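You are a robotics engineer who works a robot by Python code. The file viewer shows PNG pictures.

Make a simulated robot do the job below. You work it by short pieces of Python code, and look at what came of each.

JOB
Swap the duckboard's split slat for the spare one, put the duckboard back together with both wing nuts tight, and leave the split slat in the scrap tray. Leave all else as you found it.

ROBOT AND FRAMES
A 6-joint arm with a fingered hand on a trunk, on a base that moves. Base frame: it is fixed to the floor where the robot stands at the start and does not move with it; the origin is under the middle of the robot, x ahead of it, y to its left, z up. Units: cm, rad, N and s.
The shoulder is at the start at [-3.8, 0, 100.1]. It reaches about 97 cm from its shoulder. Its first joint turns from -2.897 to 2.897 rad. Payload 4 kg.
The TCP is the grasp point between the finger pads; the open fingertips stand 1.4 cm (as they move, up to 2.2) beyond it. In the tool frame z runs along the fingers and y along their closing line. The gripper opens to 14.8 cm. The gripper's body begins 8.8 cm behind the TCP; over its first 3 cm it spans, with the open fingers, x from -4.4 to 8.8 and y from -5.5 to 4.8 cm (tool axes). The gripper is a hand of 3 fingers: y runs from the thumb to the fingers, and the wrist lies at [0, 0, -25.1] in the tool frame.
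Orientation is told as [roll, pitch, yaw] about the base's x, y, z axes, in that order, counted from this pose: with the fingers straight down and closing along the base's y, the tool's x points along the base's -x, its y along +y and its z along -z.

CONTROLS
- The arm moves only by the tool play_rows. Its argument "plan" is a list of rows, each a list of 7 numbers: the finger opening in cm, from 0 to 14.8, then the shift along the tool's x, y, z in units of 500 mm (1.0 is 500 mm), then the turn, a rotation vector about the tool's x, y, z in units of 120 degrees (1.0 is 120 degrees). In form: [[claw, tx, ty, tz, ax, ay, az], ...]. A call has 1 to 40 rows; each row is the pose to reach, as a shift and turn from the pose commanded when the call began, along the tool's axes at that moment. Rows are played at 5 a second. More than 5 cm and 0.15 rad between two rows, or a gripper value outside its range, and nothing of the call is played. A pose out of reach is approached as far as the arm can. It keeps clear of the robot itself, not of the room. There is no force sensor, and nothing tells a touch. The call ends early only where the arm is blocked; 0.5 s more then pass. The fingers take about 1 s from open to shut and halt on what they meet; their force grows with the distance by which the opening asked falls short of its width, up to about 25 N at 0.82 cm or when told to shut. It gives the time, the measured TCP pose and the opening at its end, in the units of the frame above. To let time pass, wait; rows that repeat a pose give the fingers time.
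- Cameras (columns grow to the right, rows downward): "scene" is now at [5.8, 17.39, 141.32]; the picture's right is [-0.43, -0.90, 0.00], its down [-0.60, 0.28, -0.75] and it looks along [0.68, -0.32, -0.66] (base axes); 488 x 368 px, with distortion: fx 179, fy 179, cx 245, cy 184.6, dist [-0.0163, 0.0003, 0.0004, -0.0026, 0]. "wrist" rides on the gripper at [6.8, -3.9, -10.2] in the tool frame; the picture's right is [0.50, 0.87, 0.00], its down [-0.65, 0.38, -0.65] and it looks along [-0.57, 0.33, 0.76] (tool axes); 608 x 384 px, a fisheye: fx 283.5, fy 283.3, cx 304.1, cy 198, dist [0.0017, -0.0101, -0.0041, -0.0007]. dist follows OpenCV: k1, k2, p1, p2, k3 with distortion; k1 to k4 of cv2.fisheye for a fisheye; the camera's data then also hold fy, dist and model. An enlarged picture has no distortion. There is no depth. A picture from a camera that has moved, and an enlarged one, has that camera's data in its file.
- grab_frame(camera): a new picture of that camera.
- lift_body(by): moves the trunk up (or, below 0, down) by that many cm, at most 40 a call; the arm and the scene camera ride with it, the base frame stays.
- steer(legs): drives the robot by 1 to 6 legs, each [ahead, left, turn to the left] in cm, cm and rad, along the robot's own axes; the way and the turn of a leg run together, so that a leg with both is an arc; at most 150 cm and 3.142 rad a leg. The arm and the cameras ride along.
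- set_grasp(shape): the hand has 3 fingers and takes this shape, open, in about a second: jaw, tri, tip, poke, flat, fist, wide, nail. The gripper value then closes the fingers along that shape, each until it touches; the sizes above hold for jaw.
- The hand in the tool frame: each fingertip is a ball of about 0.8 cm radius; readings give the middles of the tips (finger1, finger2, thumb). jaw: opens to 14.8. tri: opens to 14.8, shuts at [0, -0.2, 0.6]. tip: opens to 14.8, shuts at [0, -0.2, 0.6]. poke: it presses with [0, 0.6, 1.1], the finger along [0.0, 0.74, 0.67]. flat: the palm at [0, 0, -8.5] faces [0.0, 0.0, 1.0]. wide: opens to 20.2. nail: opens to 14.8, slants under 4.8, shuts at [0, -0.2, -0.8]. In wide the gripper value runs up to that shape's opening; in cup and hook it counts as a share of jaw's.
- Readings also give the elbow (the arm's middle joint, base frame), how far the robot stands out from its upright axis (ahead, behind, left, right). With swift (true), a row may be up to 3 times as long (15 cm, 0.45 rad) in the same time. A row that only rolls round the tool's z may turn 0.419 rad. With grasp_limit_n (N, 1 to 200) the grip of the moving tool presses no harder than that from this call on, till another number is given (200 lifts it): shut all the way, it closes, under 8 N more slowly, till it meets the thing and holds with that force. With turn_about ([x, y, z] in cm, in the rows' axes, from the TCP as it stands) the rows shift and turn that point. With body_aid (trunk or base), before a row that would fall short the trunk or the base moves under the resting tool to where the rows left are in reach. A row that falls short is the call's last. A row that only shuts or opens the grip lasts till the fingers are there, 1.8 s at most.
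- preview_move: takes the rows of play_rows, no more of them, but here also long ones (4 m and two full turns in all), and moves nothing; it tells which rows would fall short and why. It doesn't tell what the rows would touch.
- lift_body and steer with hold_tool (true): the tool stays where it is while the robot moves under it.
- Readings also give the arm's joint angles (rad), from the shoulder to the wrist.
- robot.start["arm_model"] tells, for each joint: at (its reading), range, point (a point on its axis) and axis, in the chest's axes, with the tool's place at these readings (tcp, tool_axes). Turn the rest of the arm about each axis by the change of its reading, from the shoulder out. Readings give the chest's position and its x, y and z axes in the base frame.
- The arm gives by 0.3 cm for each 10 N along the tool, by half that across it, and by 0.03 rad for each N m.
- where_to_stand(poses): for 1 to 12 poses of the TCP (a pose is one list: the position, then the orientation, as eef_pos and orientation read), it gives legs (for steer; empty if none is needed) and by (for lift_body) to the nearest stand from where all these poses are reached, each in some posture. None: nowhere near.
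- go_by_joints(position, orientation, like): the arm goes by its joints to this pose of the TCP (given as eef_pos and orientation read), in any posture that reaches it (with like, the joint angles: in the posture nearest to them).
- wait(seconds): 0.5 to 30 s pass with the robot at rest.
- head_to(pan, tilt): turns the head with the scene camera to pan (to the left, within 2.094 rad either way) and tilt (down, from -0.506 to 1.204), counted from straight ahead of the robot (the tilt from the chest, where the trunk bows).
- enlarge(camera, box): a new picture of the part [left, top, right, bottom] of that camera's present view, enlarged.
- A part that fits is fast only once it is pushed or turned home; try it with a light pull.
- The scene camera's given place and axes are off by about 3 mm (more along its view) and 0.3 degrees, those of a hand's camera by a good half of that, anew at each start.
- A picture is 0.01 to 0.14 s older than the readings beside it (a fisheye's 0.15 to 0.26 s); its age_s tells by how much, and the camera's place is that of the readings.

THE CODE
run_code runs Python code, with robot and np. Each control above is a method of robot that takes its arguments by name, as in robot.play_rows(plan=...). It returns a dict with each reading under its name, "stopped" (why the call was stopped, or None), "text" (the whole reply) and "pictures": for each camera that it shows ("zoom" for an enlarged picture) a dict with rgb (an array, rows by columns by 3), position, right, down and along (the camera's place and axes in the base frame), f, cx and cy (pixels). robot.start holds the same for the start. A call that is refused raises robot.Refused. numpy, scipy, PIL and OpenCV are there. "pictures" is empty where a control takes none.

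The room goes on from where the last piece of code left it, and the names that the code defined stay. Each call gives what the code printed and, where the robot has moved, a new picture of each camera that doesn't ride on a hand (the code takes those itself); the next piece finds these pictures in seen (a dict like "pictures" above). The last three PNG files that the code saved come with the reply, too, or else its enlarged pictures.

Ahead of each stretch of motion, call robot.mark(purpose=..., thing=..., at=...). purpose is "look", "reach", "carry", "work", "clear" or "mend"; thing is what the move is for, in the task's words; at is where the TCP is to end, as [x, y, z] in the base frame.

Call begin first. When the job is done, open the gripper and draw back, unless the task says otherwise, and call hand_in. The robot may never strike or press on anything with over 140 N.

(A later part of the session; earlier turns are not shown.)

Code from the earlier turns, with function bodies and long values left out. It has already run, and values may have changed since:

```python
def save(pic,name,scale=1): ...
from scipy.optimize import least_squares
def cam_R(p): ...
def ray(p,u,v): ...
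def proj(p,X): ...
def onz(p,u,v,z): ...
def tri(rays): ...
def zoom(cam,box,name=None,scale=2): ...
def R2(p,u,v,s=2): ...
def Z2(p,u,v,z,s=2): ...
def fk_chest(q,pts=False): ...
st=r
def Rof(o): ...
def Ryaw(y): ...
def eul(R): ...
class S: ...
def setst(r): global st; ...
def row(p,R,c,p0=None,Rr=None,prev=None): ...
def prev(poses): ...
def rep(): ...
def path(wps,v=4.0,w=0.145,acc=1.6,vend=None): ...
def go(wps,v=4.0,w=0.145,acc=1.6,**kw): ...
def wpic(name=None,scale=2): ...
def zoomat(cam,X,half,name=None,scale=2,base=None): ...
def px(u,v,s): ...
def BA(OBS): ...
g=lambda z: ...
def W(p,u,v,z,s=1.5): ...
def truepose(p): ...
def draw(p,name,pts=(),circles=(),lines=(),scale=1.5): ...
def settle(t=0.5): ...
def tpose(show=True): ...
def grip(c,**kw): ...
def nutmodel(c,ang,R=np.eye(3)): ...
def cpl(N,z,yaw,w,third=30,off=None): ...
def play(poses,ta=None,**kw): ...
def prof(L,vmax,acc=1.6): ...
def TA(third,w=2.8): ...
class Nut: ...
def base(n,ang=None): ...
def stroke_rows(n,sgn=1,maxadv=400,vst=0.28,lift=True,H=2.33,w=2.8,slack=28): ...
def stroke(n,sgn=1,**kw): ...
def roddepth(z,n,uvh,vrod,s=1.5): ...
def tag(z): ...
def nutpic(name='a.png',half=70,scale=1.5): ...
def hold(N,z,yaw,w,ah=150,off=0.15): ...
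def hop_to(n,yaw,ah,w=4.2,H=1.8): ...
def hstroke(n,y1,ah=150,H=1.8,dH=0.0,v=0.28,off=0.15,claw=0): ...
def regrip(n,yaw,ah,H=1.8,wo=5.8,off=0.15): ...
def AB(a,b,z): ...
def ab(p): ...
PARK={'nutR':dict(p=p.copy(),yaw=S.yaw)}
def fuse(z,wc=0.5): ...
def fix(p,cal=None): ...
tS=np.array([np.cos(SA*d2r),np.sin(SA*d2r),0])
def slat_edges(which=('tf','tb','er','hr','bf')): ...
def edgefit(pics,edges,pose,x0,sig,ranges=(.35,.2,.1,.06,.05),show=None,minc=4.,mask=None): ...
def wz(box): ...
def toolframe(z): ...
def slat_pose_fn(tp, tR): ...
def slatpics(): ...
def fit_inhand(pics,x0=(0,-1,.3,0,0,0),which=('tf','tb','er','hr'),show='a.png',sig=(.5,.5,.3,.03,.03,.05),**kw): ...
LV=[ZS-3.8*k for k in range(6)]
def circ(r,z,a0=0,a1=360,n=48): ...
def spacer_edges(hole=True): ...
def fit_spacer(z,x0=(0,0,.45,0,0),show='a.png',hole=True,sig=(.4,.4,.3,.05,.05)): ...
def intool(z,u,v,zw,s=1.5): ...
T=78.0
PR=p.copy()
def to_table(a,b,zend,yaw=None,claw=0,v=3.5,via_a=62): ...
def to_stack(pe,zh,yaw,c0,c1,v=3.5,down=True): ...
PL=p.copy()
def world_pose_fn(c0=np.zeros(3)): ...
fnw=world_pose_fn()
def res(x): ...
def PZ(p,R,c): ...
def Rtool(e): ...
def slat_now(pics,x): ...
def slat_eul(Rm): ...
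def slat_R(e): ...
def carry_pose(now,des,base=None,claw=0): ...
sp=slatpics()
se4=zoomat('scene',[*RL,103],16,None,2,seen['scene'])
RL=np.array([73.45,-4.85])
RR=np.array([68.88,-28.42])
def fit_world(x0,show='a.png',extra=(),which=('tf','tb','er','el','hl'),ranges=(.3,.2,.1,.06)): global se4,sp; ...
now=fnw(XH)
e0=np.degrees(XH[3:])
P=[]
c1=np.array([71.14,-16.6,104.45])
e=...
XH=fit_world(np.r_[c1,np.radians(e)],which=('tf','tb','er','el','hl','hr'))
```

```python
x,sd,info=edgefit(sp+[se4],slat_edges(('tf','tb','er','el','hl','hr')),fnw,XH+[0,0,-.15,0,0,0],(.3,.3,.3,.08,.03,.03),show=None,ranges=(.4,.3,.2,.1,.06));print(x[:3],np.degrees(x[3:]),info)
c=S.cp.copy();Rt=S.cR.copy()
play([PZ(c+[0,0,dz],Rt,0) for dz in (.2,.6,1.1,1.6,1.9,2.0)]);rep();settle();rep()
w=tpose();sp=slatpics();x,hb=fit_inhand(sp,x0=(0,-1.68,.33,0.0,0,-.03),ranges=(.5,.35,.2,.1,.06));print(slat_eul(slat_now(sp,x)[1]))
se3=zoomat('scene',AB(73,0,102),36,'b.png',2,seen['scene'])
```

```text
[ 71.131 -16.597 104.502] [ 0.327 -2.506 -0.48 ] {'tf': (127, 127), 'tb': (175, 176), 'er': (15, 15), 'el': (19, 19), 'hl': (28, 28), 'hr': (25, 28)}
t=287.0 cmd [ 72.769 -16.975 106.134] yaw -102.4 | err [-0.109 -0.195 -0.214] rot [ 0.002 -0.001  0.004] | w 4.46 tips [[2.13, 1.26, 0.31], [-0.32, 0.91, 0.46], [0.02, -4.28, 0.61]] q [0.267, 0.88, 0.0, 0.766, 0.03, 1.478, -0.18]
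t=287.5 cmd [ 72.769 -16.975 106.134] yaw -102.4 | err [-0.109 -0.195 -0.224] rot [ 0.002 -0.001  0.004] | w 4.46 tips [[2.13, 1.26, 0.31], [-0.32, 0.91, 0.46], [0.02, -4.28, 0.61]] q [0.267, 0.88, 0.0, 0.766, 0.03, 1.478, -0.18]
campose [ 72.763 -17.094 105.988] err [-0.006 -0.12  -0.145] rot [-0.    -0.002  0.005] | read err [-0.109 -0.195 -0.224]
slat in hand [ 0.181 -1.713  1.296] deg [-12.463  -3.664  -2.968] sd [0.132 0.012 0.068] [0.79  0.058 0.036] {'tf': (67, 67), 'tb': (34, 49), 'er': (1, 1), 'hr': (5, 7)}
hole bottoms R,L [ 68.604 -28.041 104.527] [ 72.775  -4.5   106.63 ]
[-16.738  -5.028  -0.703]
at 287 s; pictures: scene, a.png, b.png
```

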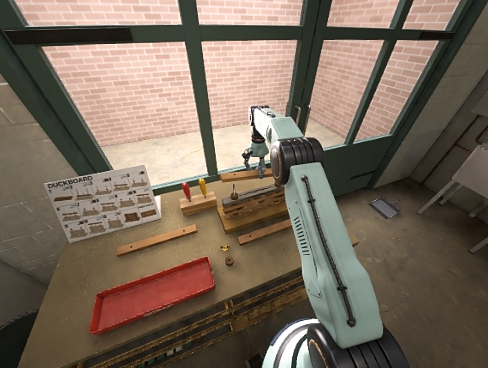

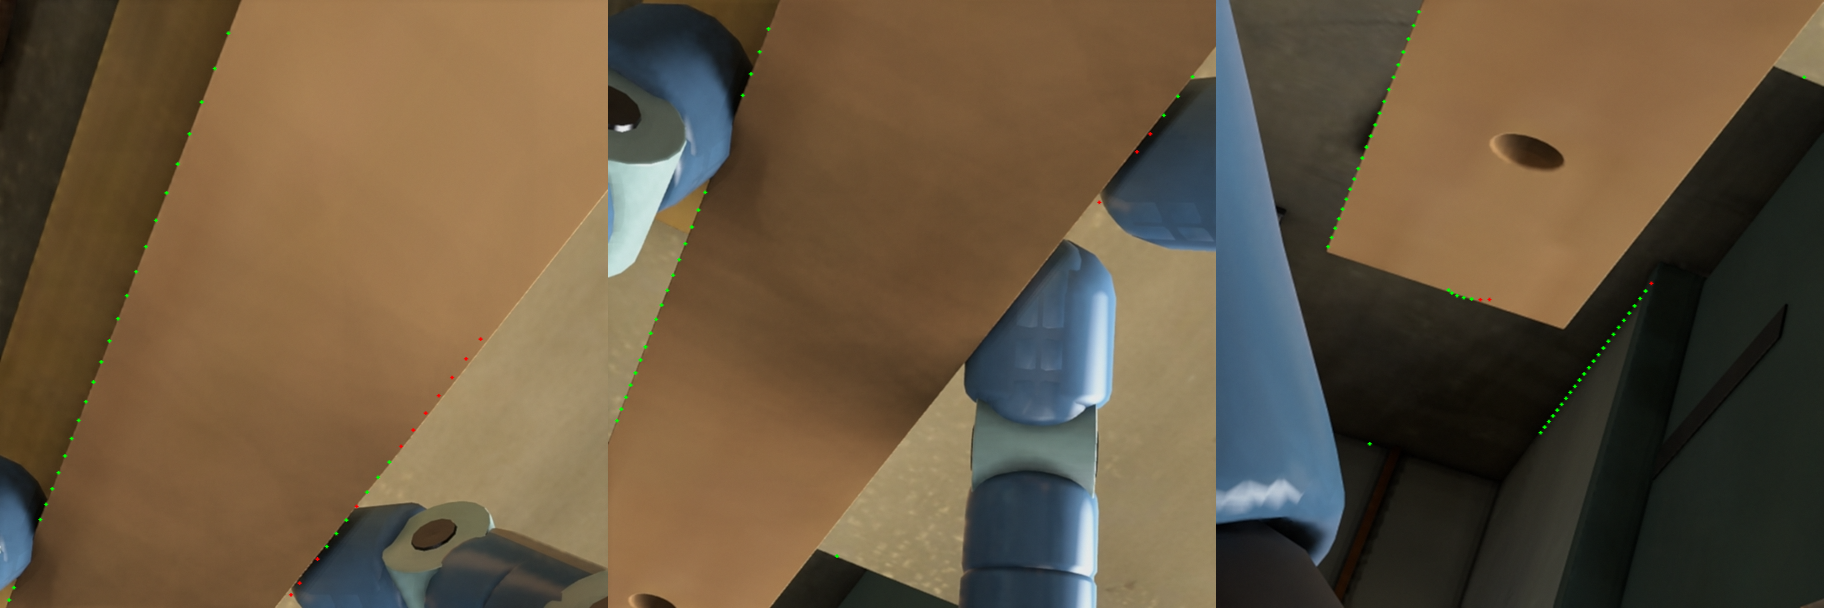

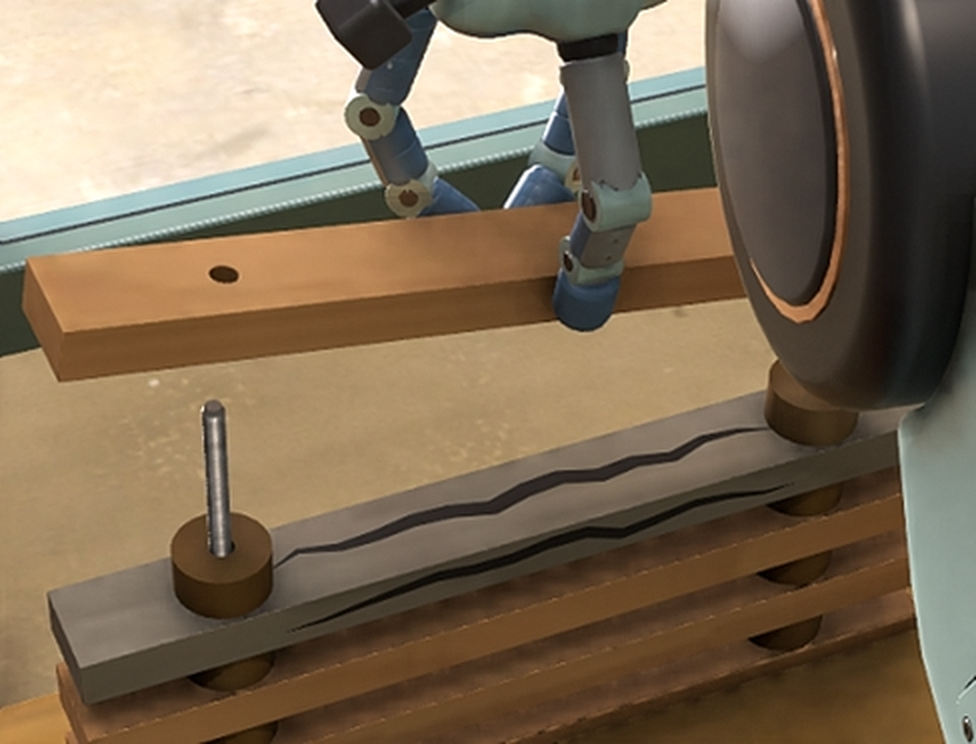

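```python
import inspect
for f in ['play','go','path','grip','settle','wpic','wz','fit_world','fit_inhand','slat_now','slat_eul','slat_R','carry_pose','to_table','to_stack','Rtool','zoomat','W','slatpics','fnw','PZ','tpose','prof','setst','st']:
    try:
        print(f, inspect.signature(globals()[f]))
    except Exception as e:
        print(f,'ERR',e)
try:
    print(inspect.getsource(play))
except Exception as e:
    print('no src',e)
print(S.__dict__ if hasattr(S,'__dict__') else S)
r=robot.grab_frame(camera='wrist')
pw=r['pictures']['wrist']
from PIL import Image
Image.fromarray(pw['rgb']).resize((1216,768),Image.LANCZOS).save('w0.png')
print(r['text'])
```

```text
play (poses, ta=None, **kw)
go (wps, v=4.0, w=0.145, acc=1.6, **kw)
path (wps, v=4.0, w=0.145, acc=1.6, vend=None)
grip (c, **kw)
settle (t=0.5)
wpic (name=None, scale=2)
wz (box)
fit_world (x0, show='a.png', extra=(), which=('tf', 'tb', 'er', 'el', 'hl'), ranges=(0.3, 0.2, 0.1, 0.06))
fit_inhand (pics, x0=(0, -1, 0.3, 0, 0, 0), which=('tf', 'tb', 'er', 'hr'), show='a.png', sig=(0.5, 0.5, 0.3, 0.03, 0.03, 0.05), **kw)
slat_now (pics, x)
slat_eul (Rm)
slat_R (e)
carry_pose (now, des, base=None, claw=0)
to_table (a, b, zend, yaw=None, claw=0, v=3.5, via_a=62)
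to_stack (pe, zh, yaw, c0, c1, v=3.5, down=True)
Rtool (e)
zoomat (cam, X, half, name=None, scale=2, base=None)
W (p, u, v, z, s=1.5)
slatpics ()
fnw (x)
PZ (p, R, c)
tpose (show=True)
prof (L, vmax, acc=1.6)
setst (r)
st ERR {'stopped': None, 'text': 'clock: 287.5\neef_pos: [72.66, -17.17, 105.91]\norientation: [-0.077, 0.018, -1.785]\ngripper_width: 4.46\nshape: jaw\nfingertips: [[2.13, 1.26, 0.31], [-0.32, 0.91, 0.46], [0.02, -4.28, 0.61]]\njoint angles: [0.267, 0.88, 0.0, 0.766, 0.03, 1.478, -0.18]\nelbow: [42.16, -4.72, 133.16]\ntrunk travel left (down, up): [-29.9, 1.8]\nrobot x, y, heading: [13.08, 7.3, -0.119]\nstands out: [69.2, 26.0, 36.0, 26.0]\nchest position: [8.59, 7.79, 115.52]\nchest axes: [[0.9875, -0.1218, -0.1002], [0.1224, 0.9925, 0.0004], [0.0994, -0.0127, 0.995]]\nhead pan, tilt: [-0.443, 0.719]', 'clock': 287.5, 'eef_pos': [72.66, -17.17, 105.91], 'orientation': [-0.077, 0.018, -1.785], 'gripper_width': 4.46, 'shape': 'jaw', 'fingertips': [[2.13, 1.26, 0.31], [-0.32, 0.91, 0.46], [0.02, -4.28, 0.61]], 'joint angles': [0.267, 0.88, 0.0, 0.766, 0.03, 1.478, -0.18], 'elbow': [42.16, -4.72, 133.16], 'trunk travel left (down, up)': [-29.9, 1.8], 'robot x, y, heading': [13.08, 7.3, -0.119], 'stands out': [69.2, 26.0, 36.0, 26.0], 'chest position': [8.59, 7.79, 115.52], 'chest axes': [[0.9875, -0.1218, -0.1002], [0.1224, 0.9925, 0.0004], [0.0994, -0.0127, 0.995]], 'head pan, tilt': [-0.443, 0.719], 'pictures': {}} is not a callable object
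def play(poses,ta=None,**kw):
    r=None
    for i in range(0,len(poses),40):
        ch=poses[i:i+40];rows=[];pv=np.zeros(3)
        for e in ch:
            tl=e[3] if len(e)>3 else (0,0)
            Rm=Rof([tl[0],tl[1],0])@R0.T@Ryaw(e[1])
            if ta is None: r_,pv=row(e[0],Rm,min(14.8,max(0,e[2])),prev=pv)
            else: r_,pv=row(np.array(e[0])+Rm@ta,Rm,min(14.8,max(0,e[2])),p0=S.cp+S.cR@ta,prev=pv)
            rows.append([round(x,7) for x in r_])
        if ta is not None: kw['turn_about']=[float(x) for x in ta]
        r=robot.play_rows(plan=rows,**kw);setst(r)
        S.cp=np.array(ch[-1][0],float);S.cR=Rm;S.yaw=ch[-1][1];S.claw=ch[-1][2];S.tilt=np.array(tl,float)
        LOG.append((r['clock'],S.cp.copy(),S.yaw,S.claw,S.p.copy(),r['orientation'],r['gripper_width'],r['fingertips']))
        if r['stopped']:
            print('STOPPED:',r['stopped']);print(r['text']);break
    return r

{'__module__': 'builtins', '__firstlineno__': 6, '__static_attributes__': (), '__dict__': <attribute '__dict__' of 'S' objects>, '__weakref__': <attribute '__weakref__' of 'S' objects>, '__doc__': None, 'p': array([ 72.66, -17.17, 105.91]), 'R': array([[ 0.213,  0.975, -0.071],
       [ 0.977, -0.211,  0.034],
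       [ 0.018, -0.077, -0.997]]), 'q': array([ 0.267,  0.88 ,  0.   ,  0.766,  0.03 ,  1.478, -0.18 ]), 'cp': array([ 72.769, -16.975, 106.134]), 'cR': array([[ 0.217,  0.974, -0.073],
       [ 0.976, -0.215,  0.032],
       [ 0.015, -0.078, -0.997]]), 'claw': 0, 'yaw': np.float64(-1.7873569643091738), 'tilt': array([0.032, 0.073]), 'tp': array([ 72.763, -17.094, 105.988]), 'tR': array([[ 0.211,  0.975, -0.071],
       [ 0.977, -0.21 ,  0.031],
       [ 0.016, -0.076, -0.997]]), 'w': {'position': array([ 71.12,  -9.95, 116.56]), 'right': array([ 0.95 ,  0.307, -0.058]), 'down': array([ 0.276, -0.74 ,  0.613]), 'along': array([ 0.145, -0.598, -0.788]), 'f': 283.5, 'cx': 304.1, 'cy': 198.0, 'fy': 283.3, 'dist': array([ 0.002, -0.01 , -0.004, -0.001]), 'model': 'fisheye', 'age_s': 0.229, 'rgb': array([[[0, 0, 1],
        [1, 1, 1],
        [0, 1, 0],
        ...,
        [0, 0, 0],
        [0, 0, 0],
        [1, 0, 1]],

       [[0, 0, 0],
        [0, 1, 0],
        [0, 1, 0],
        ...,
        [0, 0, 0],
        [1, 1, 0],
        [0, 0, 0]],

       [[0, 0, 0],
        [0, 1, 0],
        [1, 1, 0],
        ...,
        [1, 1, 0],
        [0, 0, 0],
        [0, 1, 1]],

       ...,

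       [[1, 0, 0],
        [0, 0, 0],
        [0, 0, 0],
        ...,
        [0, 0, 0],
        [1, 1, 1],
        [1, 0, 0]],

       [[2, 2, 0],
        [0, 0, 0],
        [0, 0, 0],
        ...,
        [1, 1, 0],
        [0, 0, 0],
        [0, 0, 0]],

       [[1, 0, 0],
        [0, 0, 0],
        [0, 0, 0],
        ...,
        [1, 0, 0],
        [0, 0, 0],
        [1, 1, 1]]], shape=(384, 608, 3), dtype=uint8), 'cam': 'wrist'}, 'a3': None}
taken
at 287 s; pictures: w0.png
```

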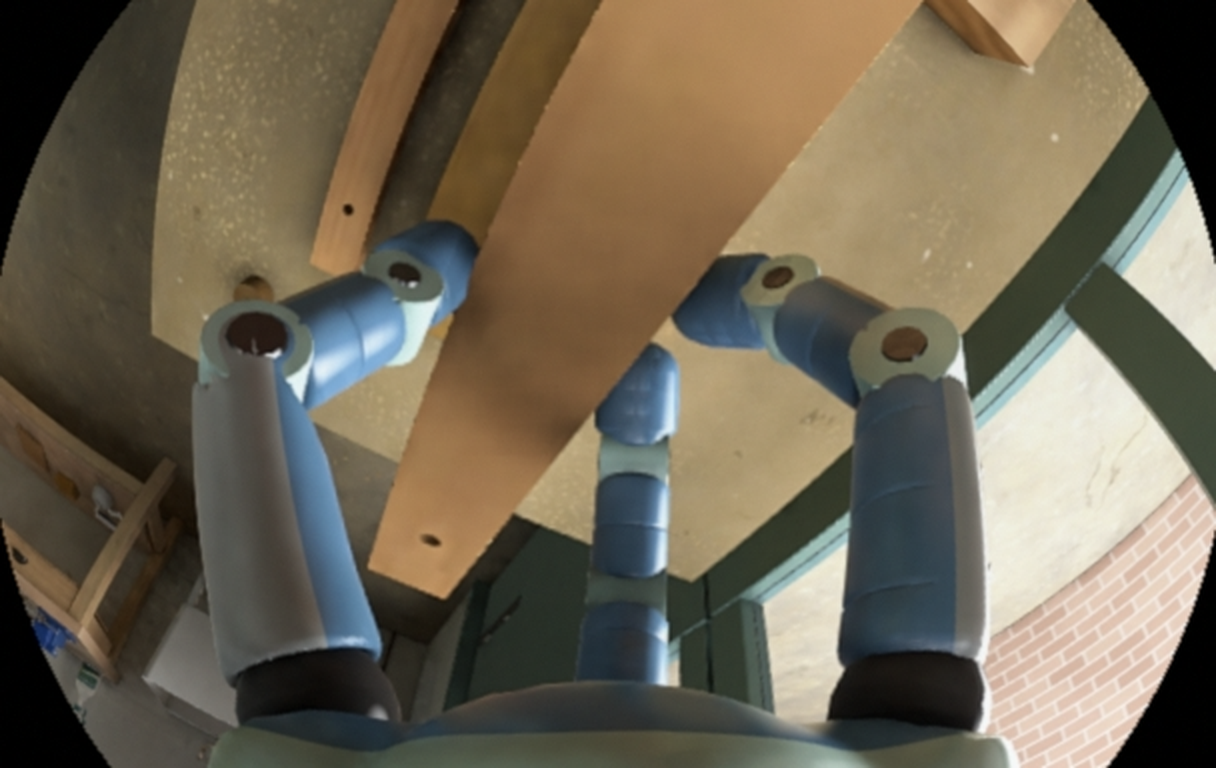

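```python
zoomat('scene',AB(73.1,-2.8,103),22,'a.png',scale=2)
```

```text
at 287 s; pictures: a.png
```

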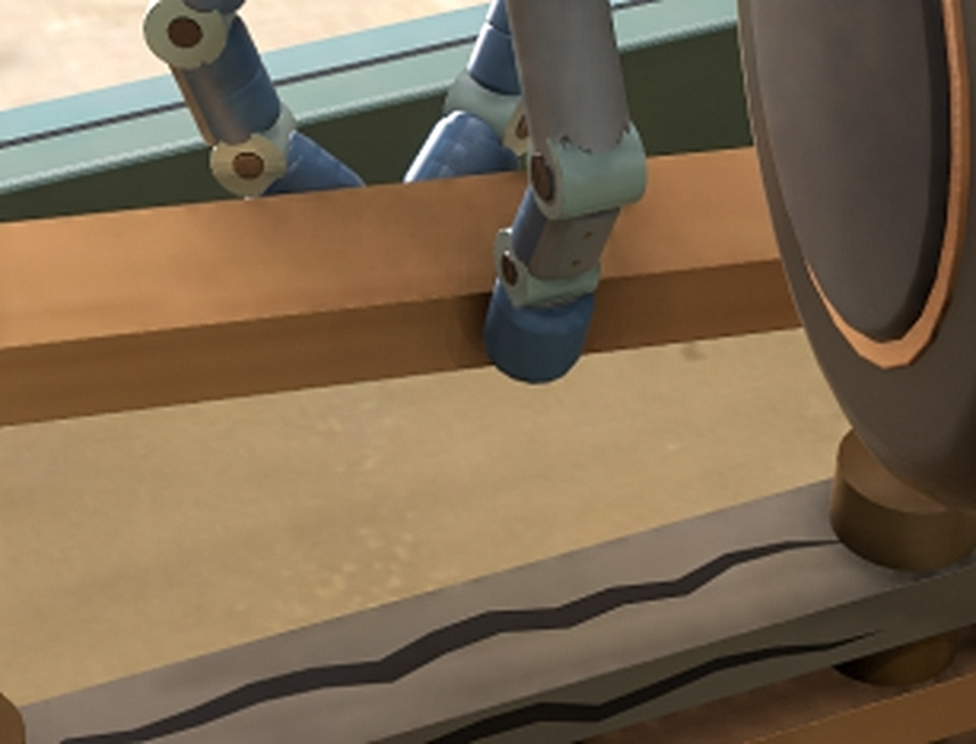

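```python
za=zoomat('scene',AB(73.1,-2.8,103),48,'a.png',scale=2)
```

```text
at 287 s; pictures: a.png
```

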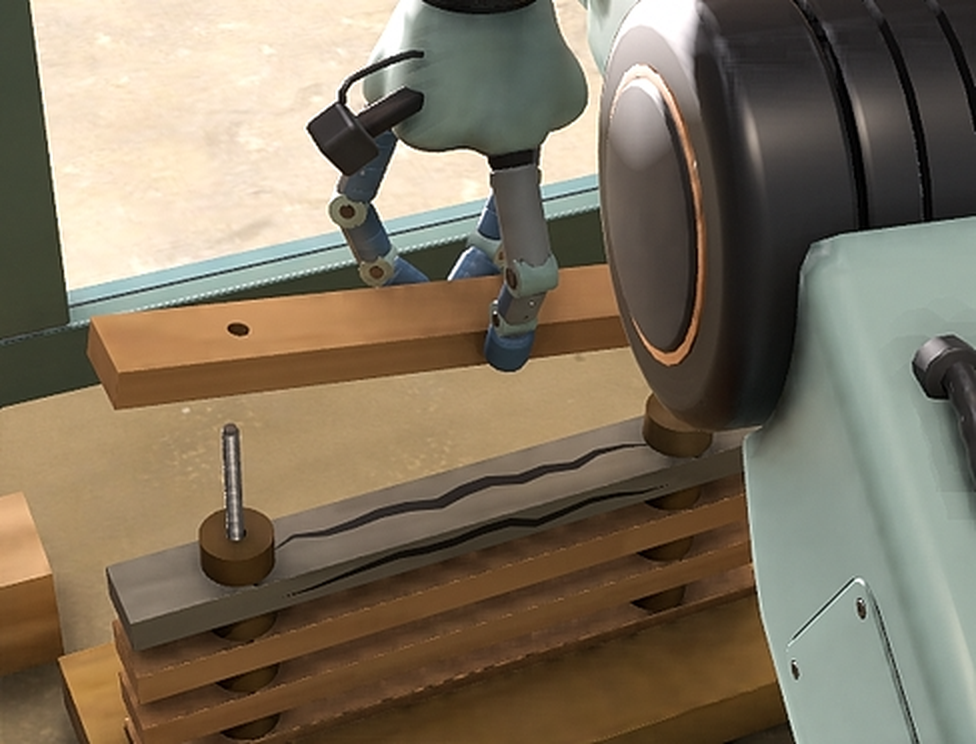

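```python
pw['cam']='wrist';tag(pw)
qs=fix(za);qw=fix(pw)
obs=[(qs,(12,0,0),px(238,329,2)),(qs,(18,2,0),px(90,317,2)),(qs,(18,-2,0),px(118,372,2)),(qs,(18,-2,-2),px(116,409,2)),
     (qw,(-12,0,0),px(430,541,2)),(qw,(-18,-2,0),px(369,567,2)),(qw,(-18,2,0),px(445,598,2))]
def res(x):
    p0,Rm=fnw(x);o=[]
    for q,P,u in obs:
        Xw=p0+Rm@np.array(P,float);dep=np.linalg.norm(Xw-q['position'])
        o+=list((proj(q,Xw)[0]-np.array(u))*dep/q['f'])
    return np.array(o)
s=least_squares(res,[71.2,-16.6,106.4,0,-.15,0]);print(s.x[:3],np.degrees(s.x[3:]),s.fun.round(2))
xw=fit_world(s.x)
```

```text
[ 71.138 -17.011 106.241] [-0.299 -9.727 -0.173] [ 0.04  0.    0.03 -0.03  0.01 -0.02 -0.07  0.05  0.01 -0.05 -0.03  0.04  0.02  0.01]
slat [ 71.098 -16.972 106.293] [ 0.566 -9.611 -0.347] {'tf': (136, 136), 'tb': (163, 179), 'er': (19, 19), 'el': (19, 19), 'hl': (28, 28)}
 hole top [ 68.962 -28.609 104.289] bottom [ 69.042 -28.284 102.317]
 hole top [ 73.235  -5.335 108.296] bottom [ 73.315  -5.01  106.325]
at 287 s; pictures: b.png
```

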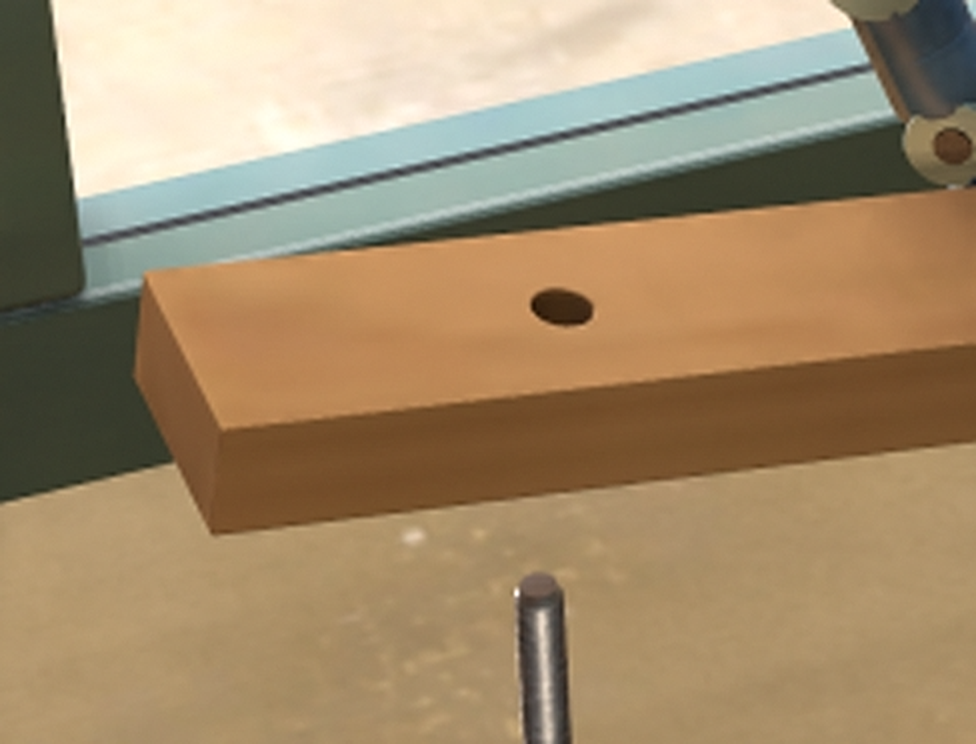

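```python
robot.mark(purpose='carry',thing='second slat',at=[72.7,-16.9,107.0])
now=fnw(xw)
def des_from_hole(hb,e,s=-1):
    Rm=fnw(np.r_[0,0,0,np.radians(e)])[1];return (np.array(hb)-Rm@np.array([12.*s,0,-2]),Rm)
seq=[((68.93,-28.40,102.5),(.5,-9.0,-.3)),((68.88,-28.44,102.95),(.5,-7.8,-.3)),((68.88,-28.44,103.7),(.5,-5.8,-.3)),((68.88,-28.44,104.5),(.5,-3.4,-.3)),((68.88,-28.44,105.0),(.5,-1.6,-.3)),((68.88,-28.44,105.15),(.5,-1.0,-.3))]
ps=[carry_pose(now,des_from_hole(h,e)) for h,e in seq]
for p_ in ps: print(p_[0].round(2),np.degrees(p_[1]).round(1),np.degrees(p_[3]).round(1))
play(ps);rep();settle()
d=des_from_hole(*seq[-1])
za=zoomat('scene',AB(73.1,-2.8,103),48,'c.png',scale=2)
pw=wpic('d.png')
```

```text
[ 72.68 -17.05 106.19] -102.5 [1.2 4.3]
[ 72.64 -17.02 106.39] -102.6 [0.1 4.6]
[ 72.66 -16.91 106.72] -102.7 [-1.9  4.9]
[ 72.68 -16.8  107.02] -103.0 [-4.3  5.4]
[ 72.69 -16.72 107.13] -103.1 [-6.   5.7]
[ 72.7  -16.7  107.15] -103.2 [-6.6  5.8]
t=288.8 cmd [ 72.698 -16.702 107.155] yaw -103.2 | err [ 0.042 -0.198 -0.215] rot [ 0.003 -0.003  0.006] | w 4.46 tips [[2.13, 1.26, 0.31], [-0.32, 0.91, 0.46], [0.02, -4.28, 0.61]] q [0.209, 0.84, 0.0, 0.815, -0.117, 1.445, -0.096]
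at 289 s; pictures: scene, c.png, d.png
```

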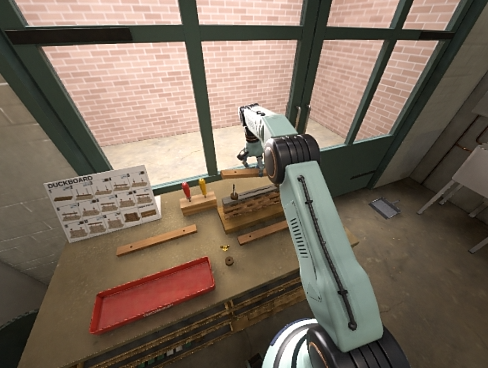

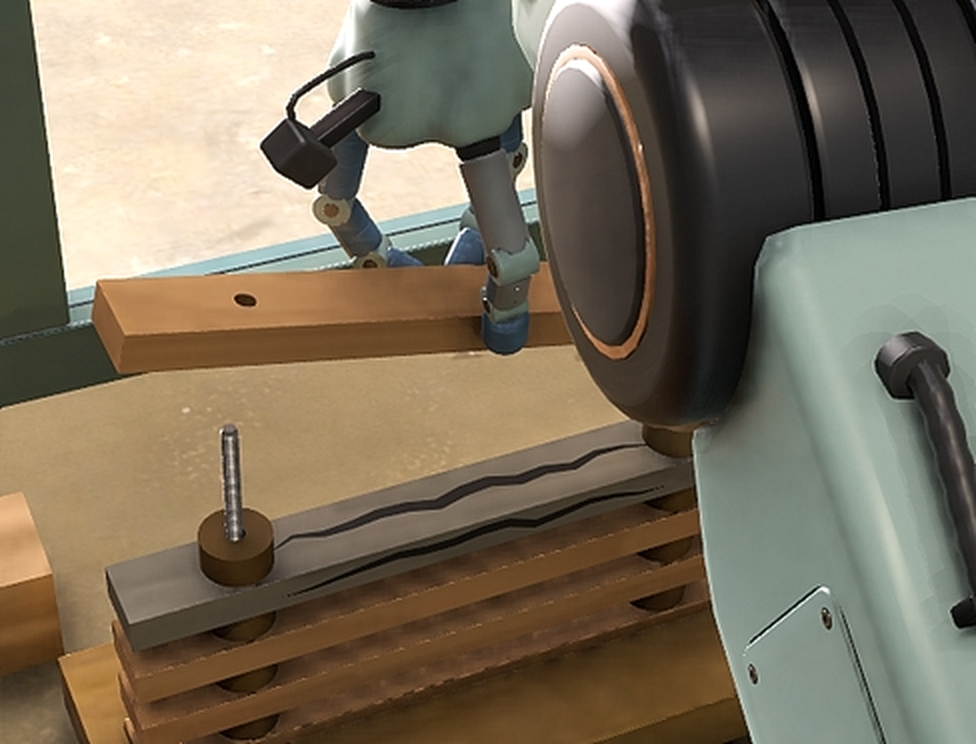

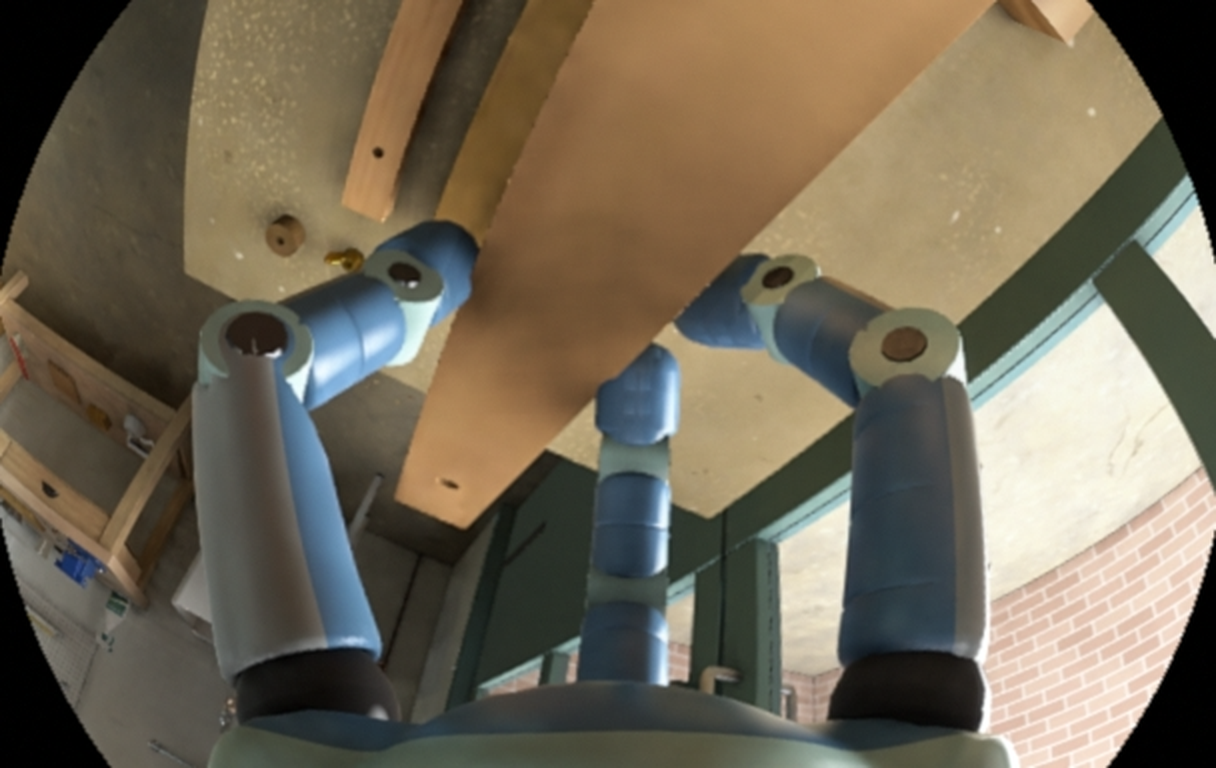

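```python
pw['cam']='wrist';tag(pw)
def pickfit(obs,x0):
    def res(x):
        p0,Rm=fnw(x);o=[]
        for q,P,u in obs:
            Xw=p0+Rm@np.array(P,float);dep=np.linalg.norm(Xw-q['position'])
            o+=list((proj(q,Xw)[0]-np.array(u))*dep/q['f'])
        return np.array(o)
    s=least_squares(res,x0);print(s.x[:3],np.degrees(s.x[3:]),s.fun.round(2));return s.x
qs=fix(za);qw=fix(pw)
obs=[(qs,(12,0,0),px(245,299,2)),(qs,(18,2,0),px(97,280,2)),(qs,(18,-2,0),px(125,337,2)),(qs,(18,-2,-2),px(121,373,2)),
     (qw,(-12,0,0),px(450,484,2)),(qw,(-18,-2,0),px(394,498,2)),(qw,(-18,2,0),px(465,528,2))]
x1=pickfit(obs,xw)
xw=fit_world(x1)
p0,Rm=fnw(xw)
print('slat in tool',S.cR.T@(p0-S.cp))
tips=np.array(st['fingertips'])
for t_ in tips: print('tip in slat frame',Rm.T@(S.tp+S.tR@t_-p0))
```

```text
[ 71.066 -17.293 106.907] [ -0.003 -13.028   0.377] [ 0.07  0.07  0.04 -0.02  0.01 -0.1  -0.11  0.06 -0.02 -0.03  0.02  0.03  0.01  0.02]
slat [ 70.953 -17.15  107.089] [  0.521 -13.183  -0.209] {'tf': (132, 134), 'tb': (174, 177), 'er': (35, 35), 'el': (18, 19), 'hl': (28, 28)}
 hole top [ 68.815 -28.637 104.352] bottom [ 68.916 -28.192 102.405]
 hole top [ 73.09   -5.663 109.825] bottom [ 73.191  -5.218 107.878]
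slat in tool [-0.8   -1.589  0.293]
tip in slat frame [ 2.332  2.948 -1.249]
tip in slat frame [ 0.007  2.525 -0.499]
tip in slat frame [ 0.546 -2.65  -0.408]
at 289 s; pictures: b.png
```

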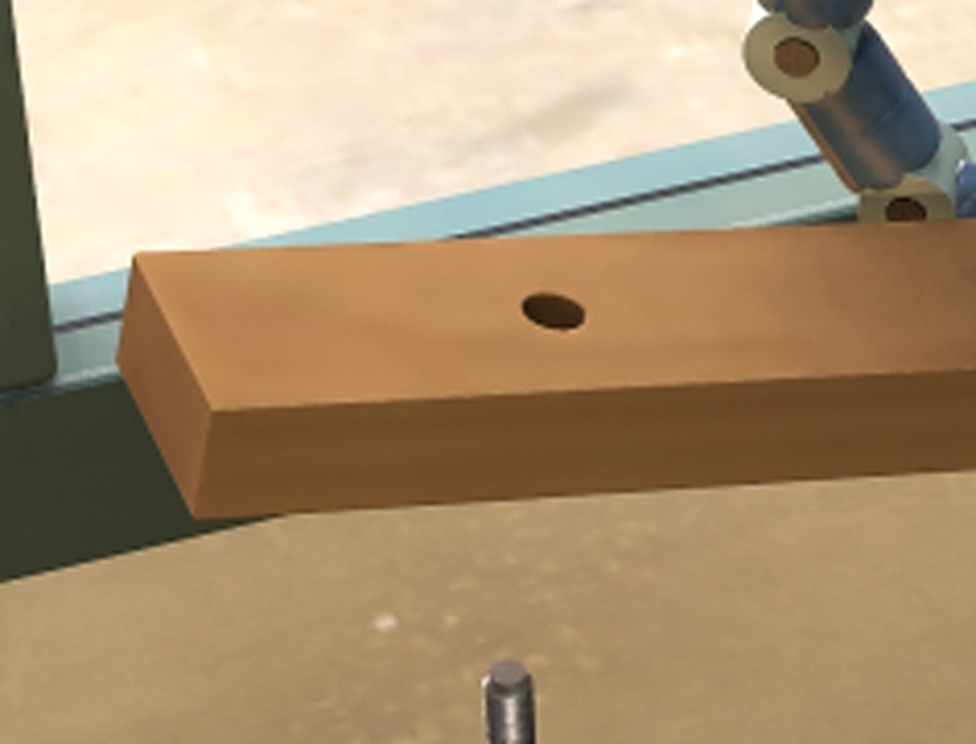

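```python
robot.mark(purpose='mend',thing='second slat',at=[72.5,-17.6,108.6])
p00=S.cp.copy();tv3=np.r_[tS[:2],0]
print(tv3)
ps=[(p00+tv3*db+np.array([0,0,dz]),S.yaw,0,S.tilt) for db,dz in ((-.2,0),(-.33,.12),(-.48,.5),(-.68,1.0),(-.85,1.45),(-.88,1.5))]
play(ps);rep();settle()
za=zoomat('scene',AB(73.1,-2.8,103),48,'c.png',scale=2)
pw=wpic('d.png')
```

```text
[0.187 0.982 0.   ]
t=290.7 cmd [ 72.534 -17.567 108.655] yaw -103.2 | err [-0.144  0.177 -0.065] rot [ 0.002 -0.001  0.005] | w 4.46 tips [[2.13, 1.26, 0.31], [-0.2, 0.91, 0.53], [0.02, -4.28, 0.61]] q [0.22, 0.84, 0.0, 0.768, -0.117, 1.491, -0.11]
at 291 s; pictures: scene, c.png, d.png
```

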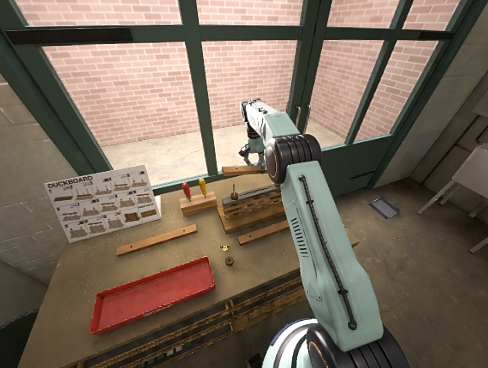

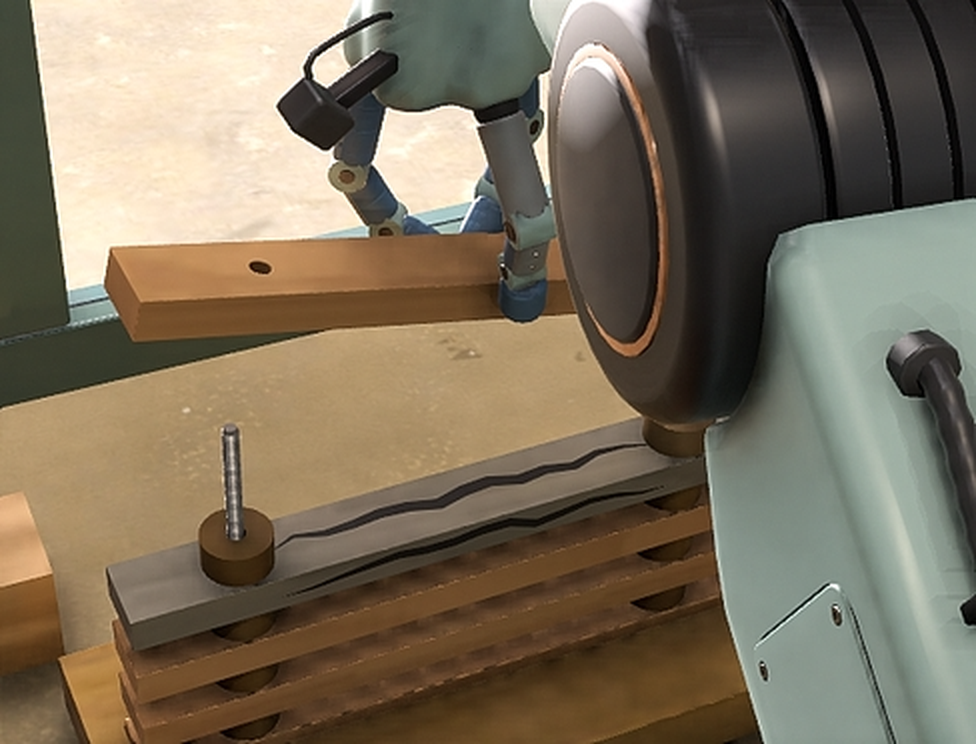

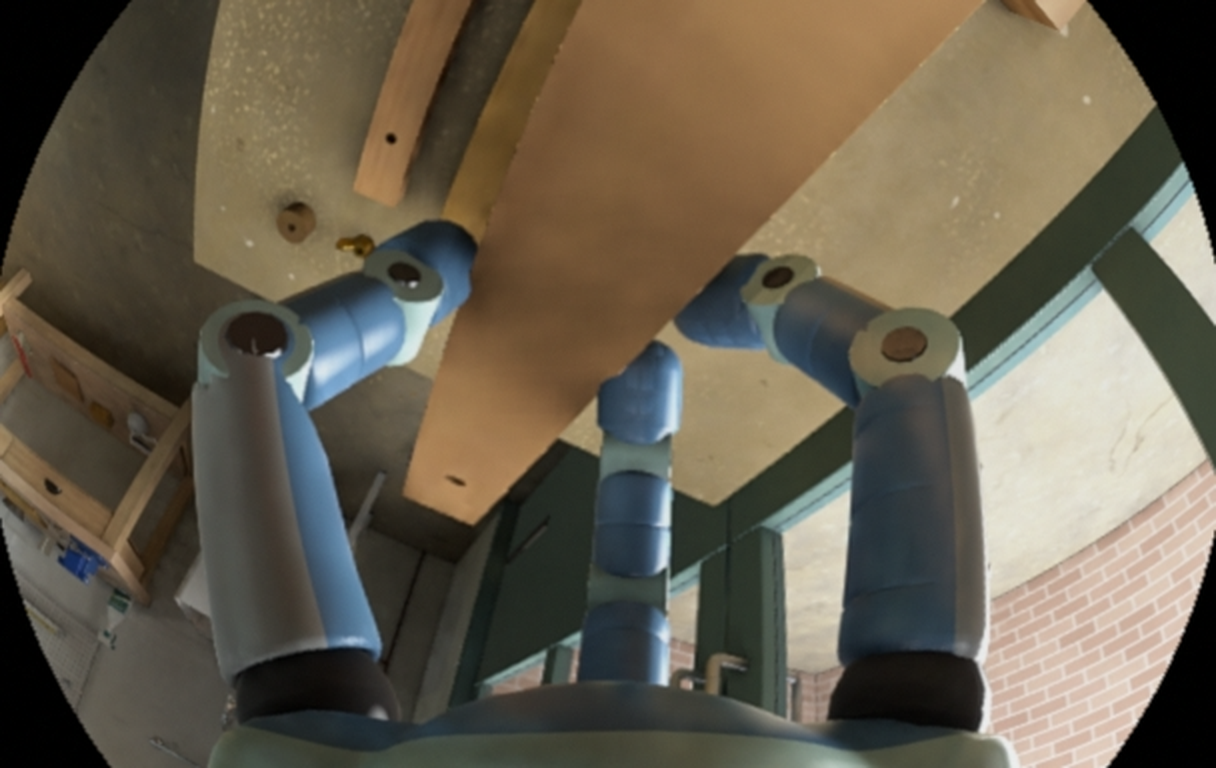

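```python
x1=xw.copy();x1[:3]+=S.cp-p00;x1[5]+=np.radians(1.3)
xw=fit_world(x1)
p0,Rm=fnw(xw)
print('slat in tool',S.cR.T@(p0-S.cp))
tips=np.array(st['fingertips'])
for t_ in tips: print('tip in slat frame',Rm.T@(S.tp+S.tR@t_-p0))
print(PARK)
```

```text
slat [ 70.846 -17.674 108.602] [  0.967 -14.031  -1.065] {'tf': (128, 145), 'tb': (130, 182), 'er': (37, 37), 'el': (18, 19), 'hl': (23, 28)}
 hole top [ 68.888 -29.15  105.693] bottom [ 69.002 -28.678 103.753]
 hole top [ 72.805  -6.198 111.512] bottom [ 72.919  -5.726 109.572]
slat in tool [-0.461 -1.611  0.235]
tip in slat frame [ 2.21   2.993 -1.301]
tip in slat frame [-0.009  2.529 -0.621]
tip in slat frame [ 0.541 -2.633 -0.401]
{'nutR': {'p': array([ 51.26 , -40.453,  79.92 ]), 'yaw': np.float64(-1.4835298641951802)}, 'nutL': {'p': array([60.74,  8.64, 79.88]), 'yaw': -0.9599310885968813}, 'slat1': {'p': array([ 57.473, -16.191,  79.4  ]), 'yaw': -1.758419221384287, 'x': array([-0.265, -0.971,  0.444, -0.007,  0.001,  0.005]), 'hb': [array([ 54.164, -28.086,  78.022]), array([58.78 , -4.534, 78.014])]}, 'sp1R': {'p': array([ 44.387, -39.126,  79.5  ]), 'yaw': -1.758419221384287, 'x': array([ 0.082,  0.021,  0.325, -0.004,  0.004]), 'hb': array([ 44.438, -39.112,  78.026])}, 'sp1L': {'p': array([53.867,  9.967, 79.56 ]), 'yaw': -1.758419221384287, 'x': array([-0.038,  0.193,  0.321, -0.003,  0.004]), 'hb': array([54.059,  9.871, 78.089])}}
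at 291 s; pictures: b.png
```

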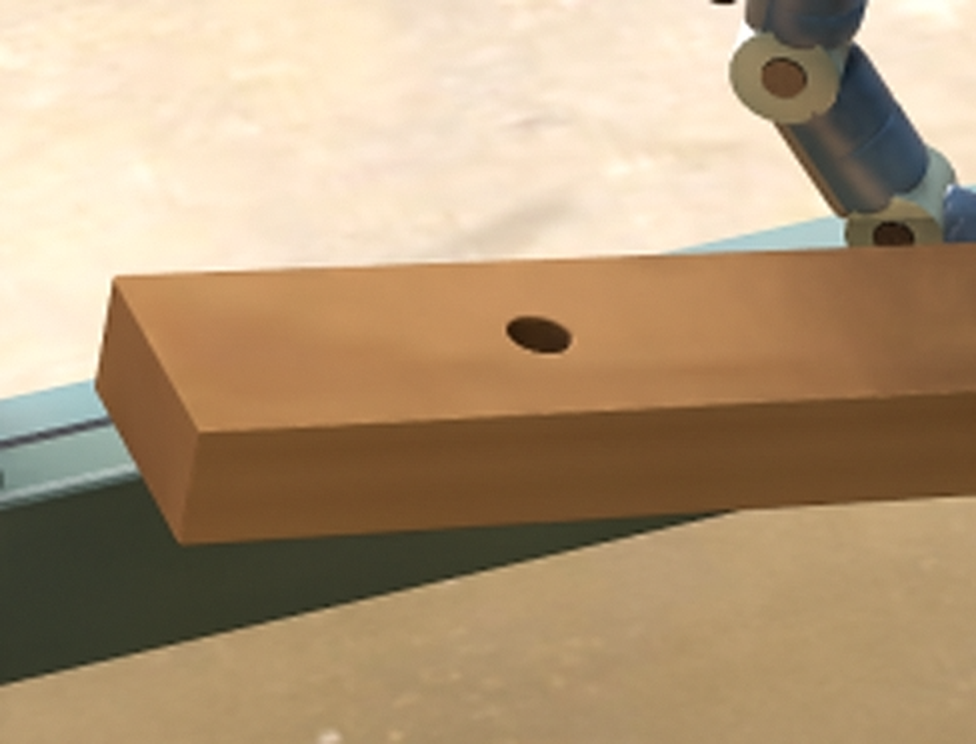

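```python
p0,Rm=fnw(xw);Hn=p0+Rm@np.array([.27,0,-.5]);dH=S.cp-Hn
yw=S.yaw+np.radians(1.0);tl=tuple(S.tilt)
def Hth(th,a=49,b=-5):
    th=np.radians(th);return AB(a,b-18+18.27*np.cos(th)-1.5*np.sin(th),T+18.27*np.sin(th)+1.5*np.cos(th))+dH
a0,b0=ab(S.cp);z0=S.cp[2]
e0=Hth(16);ae,be=ab(e0)
robot.mark(purpose='carry',thing='second slat',at=[float(v) for v in Hth(0).round(1)])
wps=[(AB(a0-3.5,b0,z0+.7),S.yaw,0,tl),(AB(60,b0+.6*(be-b0),103),(S.yaw+yw)/2,0,tl),(AB(ae+.3,be,91),yw,0,tl),(e0,yw,0,tl)]
ps=path(wps,v=2.8,acc=2.6)+[(Hth(th),yw,0,tl) for th in (13.5,10.5,7.5,4.8,2.6,1.1,.3,0)]
print(len(ps),Hth(0))
play(ps);rep();settle()
za=zoomat('scene',AB(49,-5,80),55,'c.png',scale=2)
pw=wpic('d.png')
```

```text
25 [ 48.829 -14.204  79.972]
t=296.5 cmd [ 48.829 -14.204  79.972] yaw -102.2 | err [ 0.131 -0.126 -0.002] rot [-0.004  0.002  0.   ] | w 4.48 tips [[2.13, 1.26, 0.31], [-0.07, 0.97, 0.4], [0.02, -4.28, 0.61]] q [0.312, 0.763, 0.0, 2.0, -0.36, 0.347, 0.117]
at 297 s; pictures: scene, c.png, d.png
```

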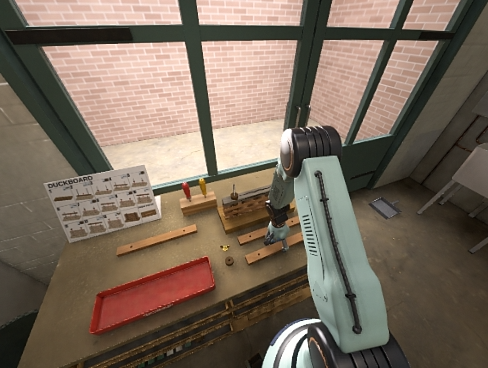

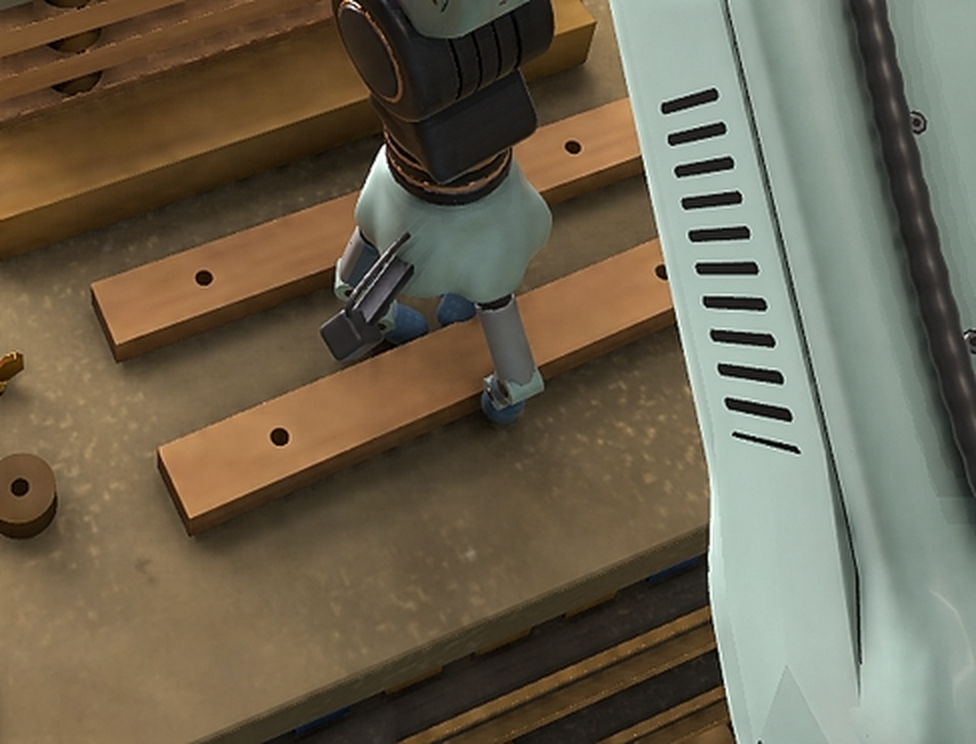

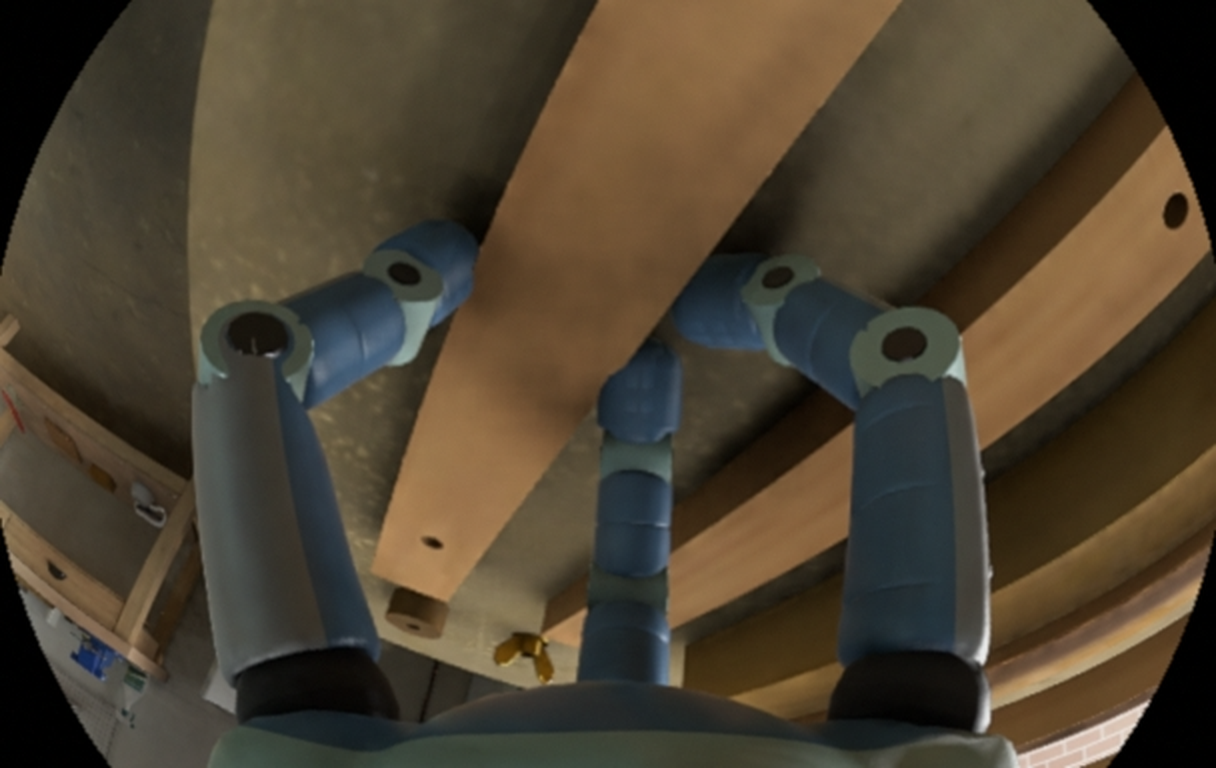

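```python
xw=fit_world(np.r_[AB(49,-5,80),0,0,0])
PARK['slat2']={'xw':xw.copy()}
print(ab(xw[:3]))
print(PR,PL,LV)
```

```text
slat [ 47.195 -14.37   80.045] [-0.935 -0.072 -1.518] {'tf': (140, 140), 'tb': (176, 176), 'er': (19, 19), 'el': (19, 19), 'hl': (28, 28)}
 hole top [ 45.27  -26.214  80.03 ] bottom [ 45.238 -26.206  78.031]
 hole top [49.12  -2.525 80.06 ] bottom [49.088 -2.517 78.061]
[49.063 -5.16 ]
[ 68.823 -28.386  99.63 ] [73.421 -4.848 99.71 ] [101.91, 98.11, 94.31, 90.50999999999999, 86.71, 82.91]
at 297 s; pictures: b.png
```

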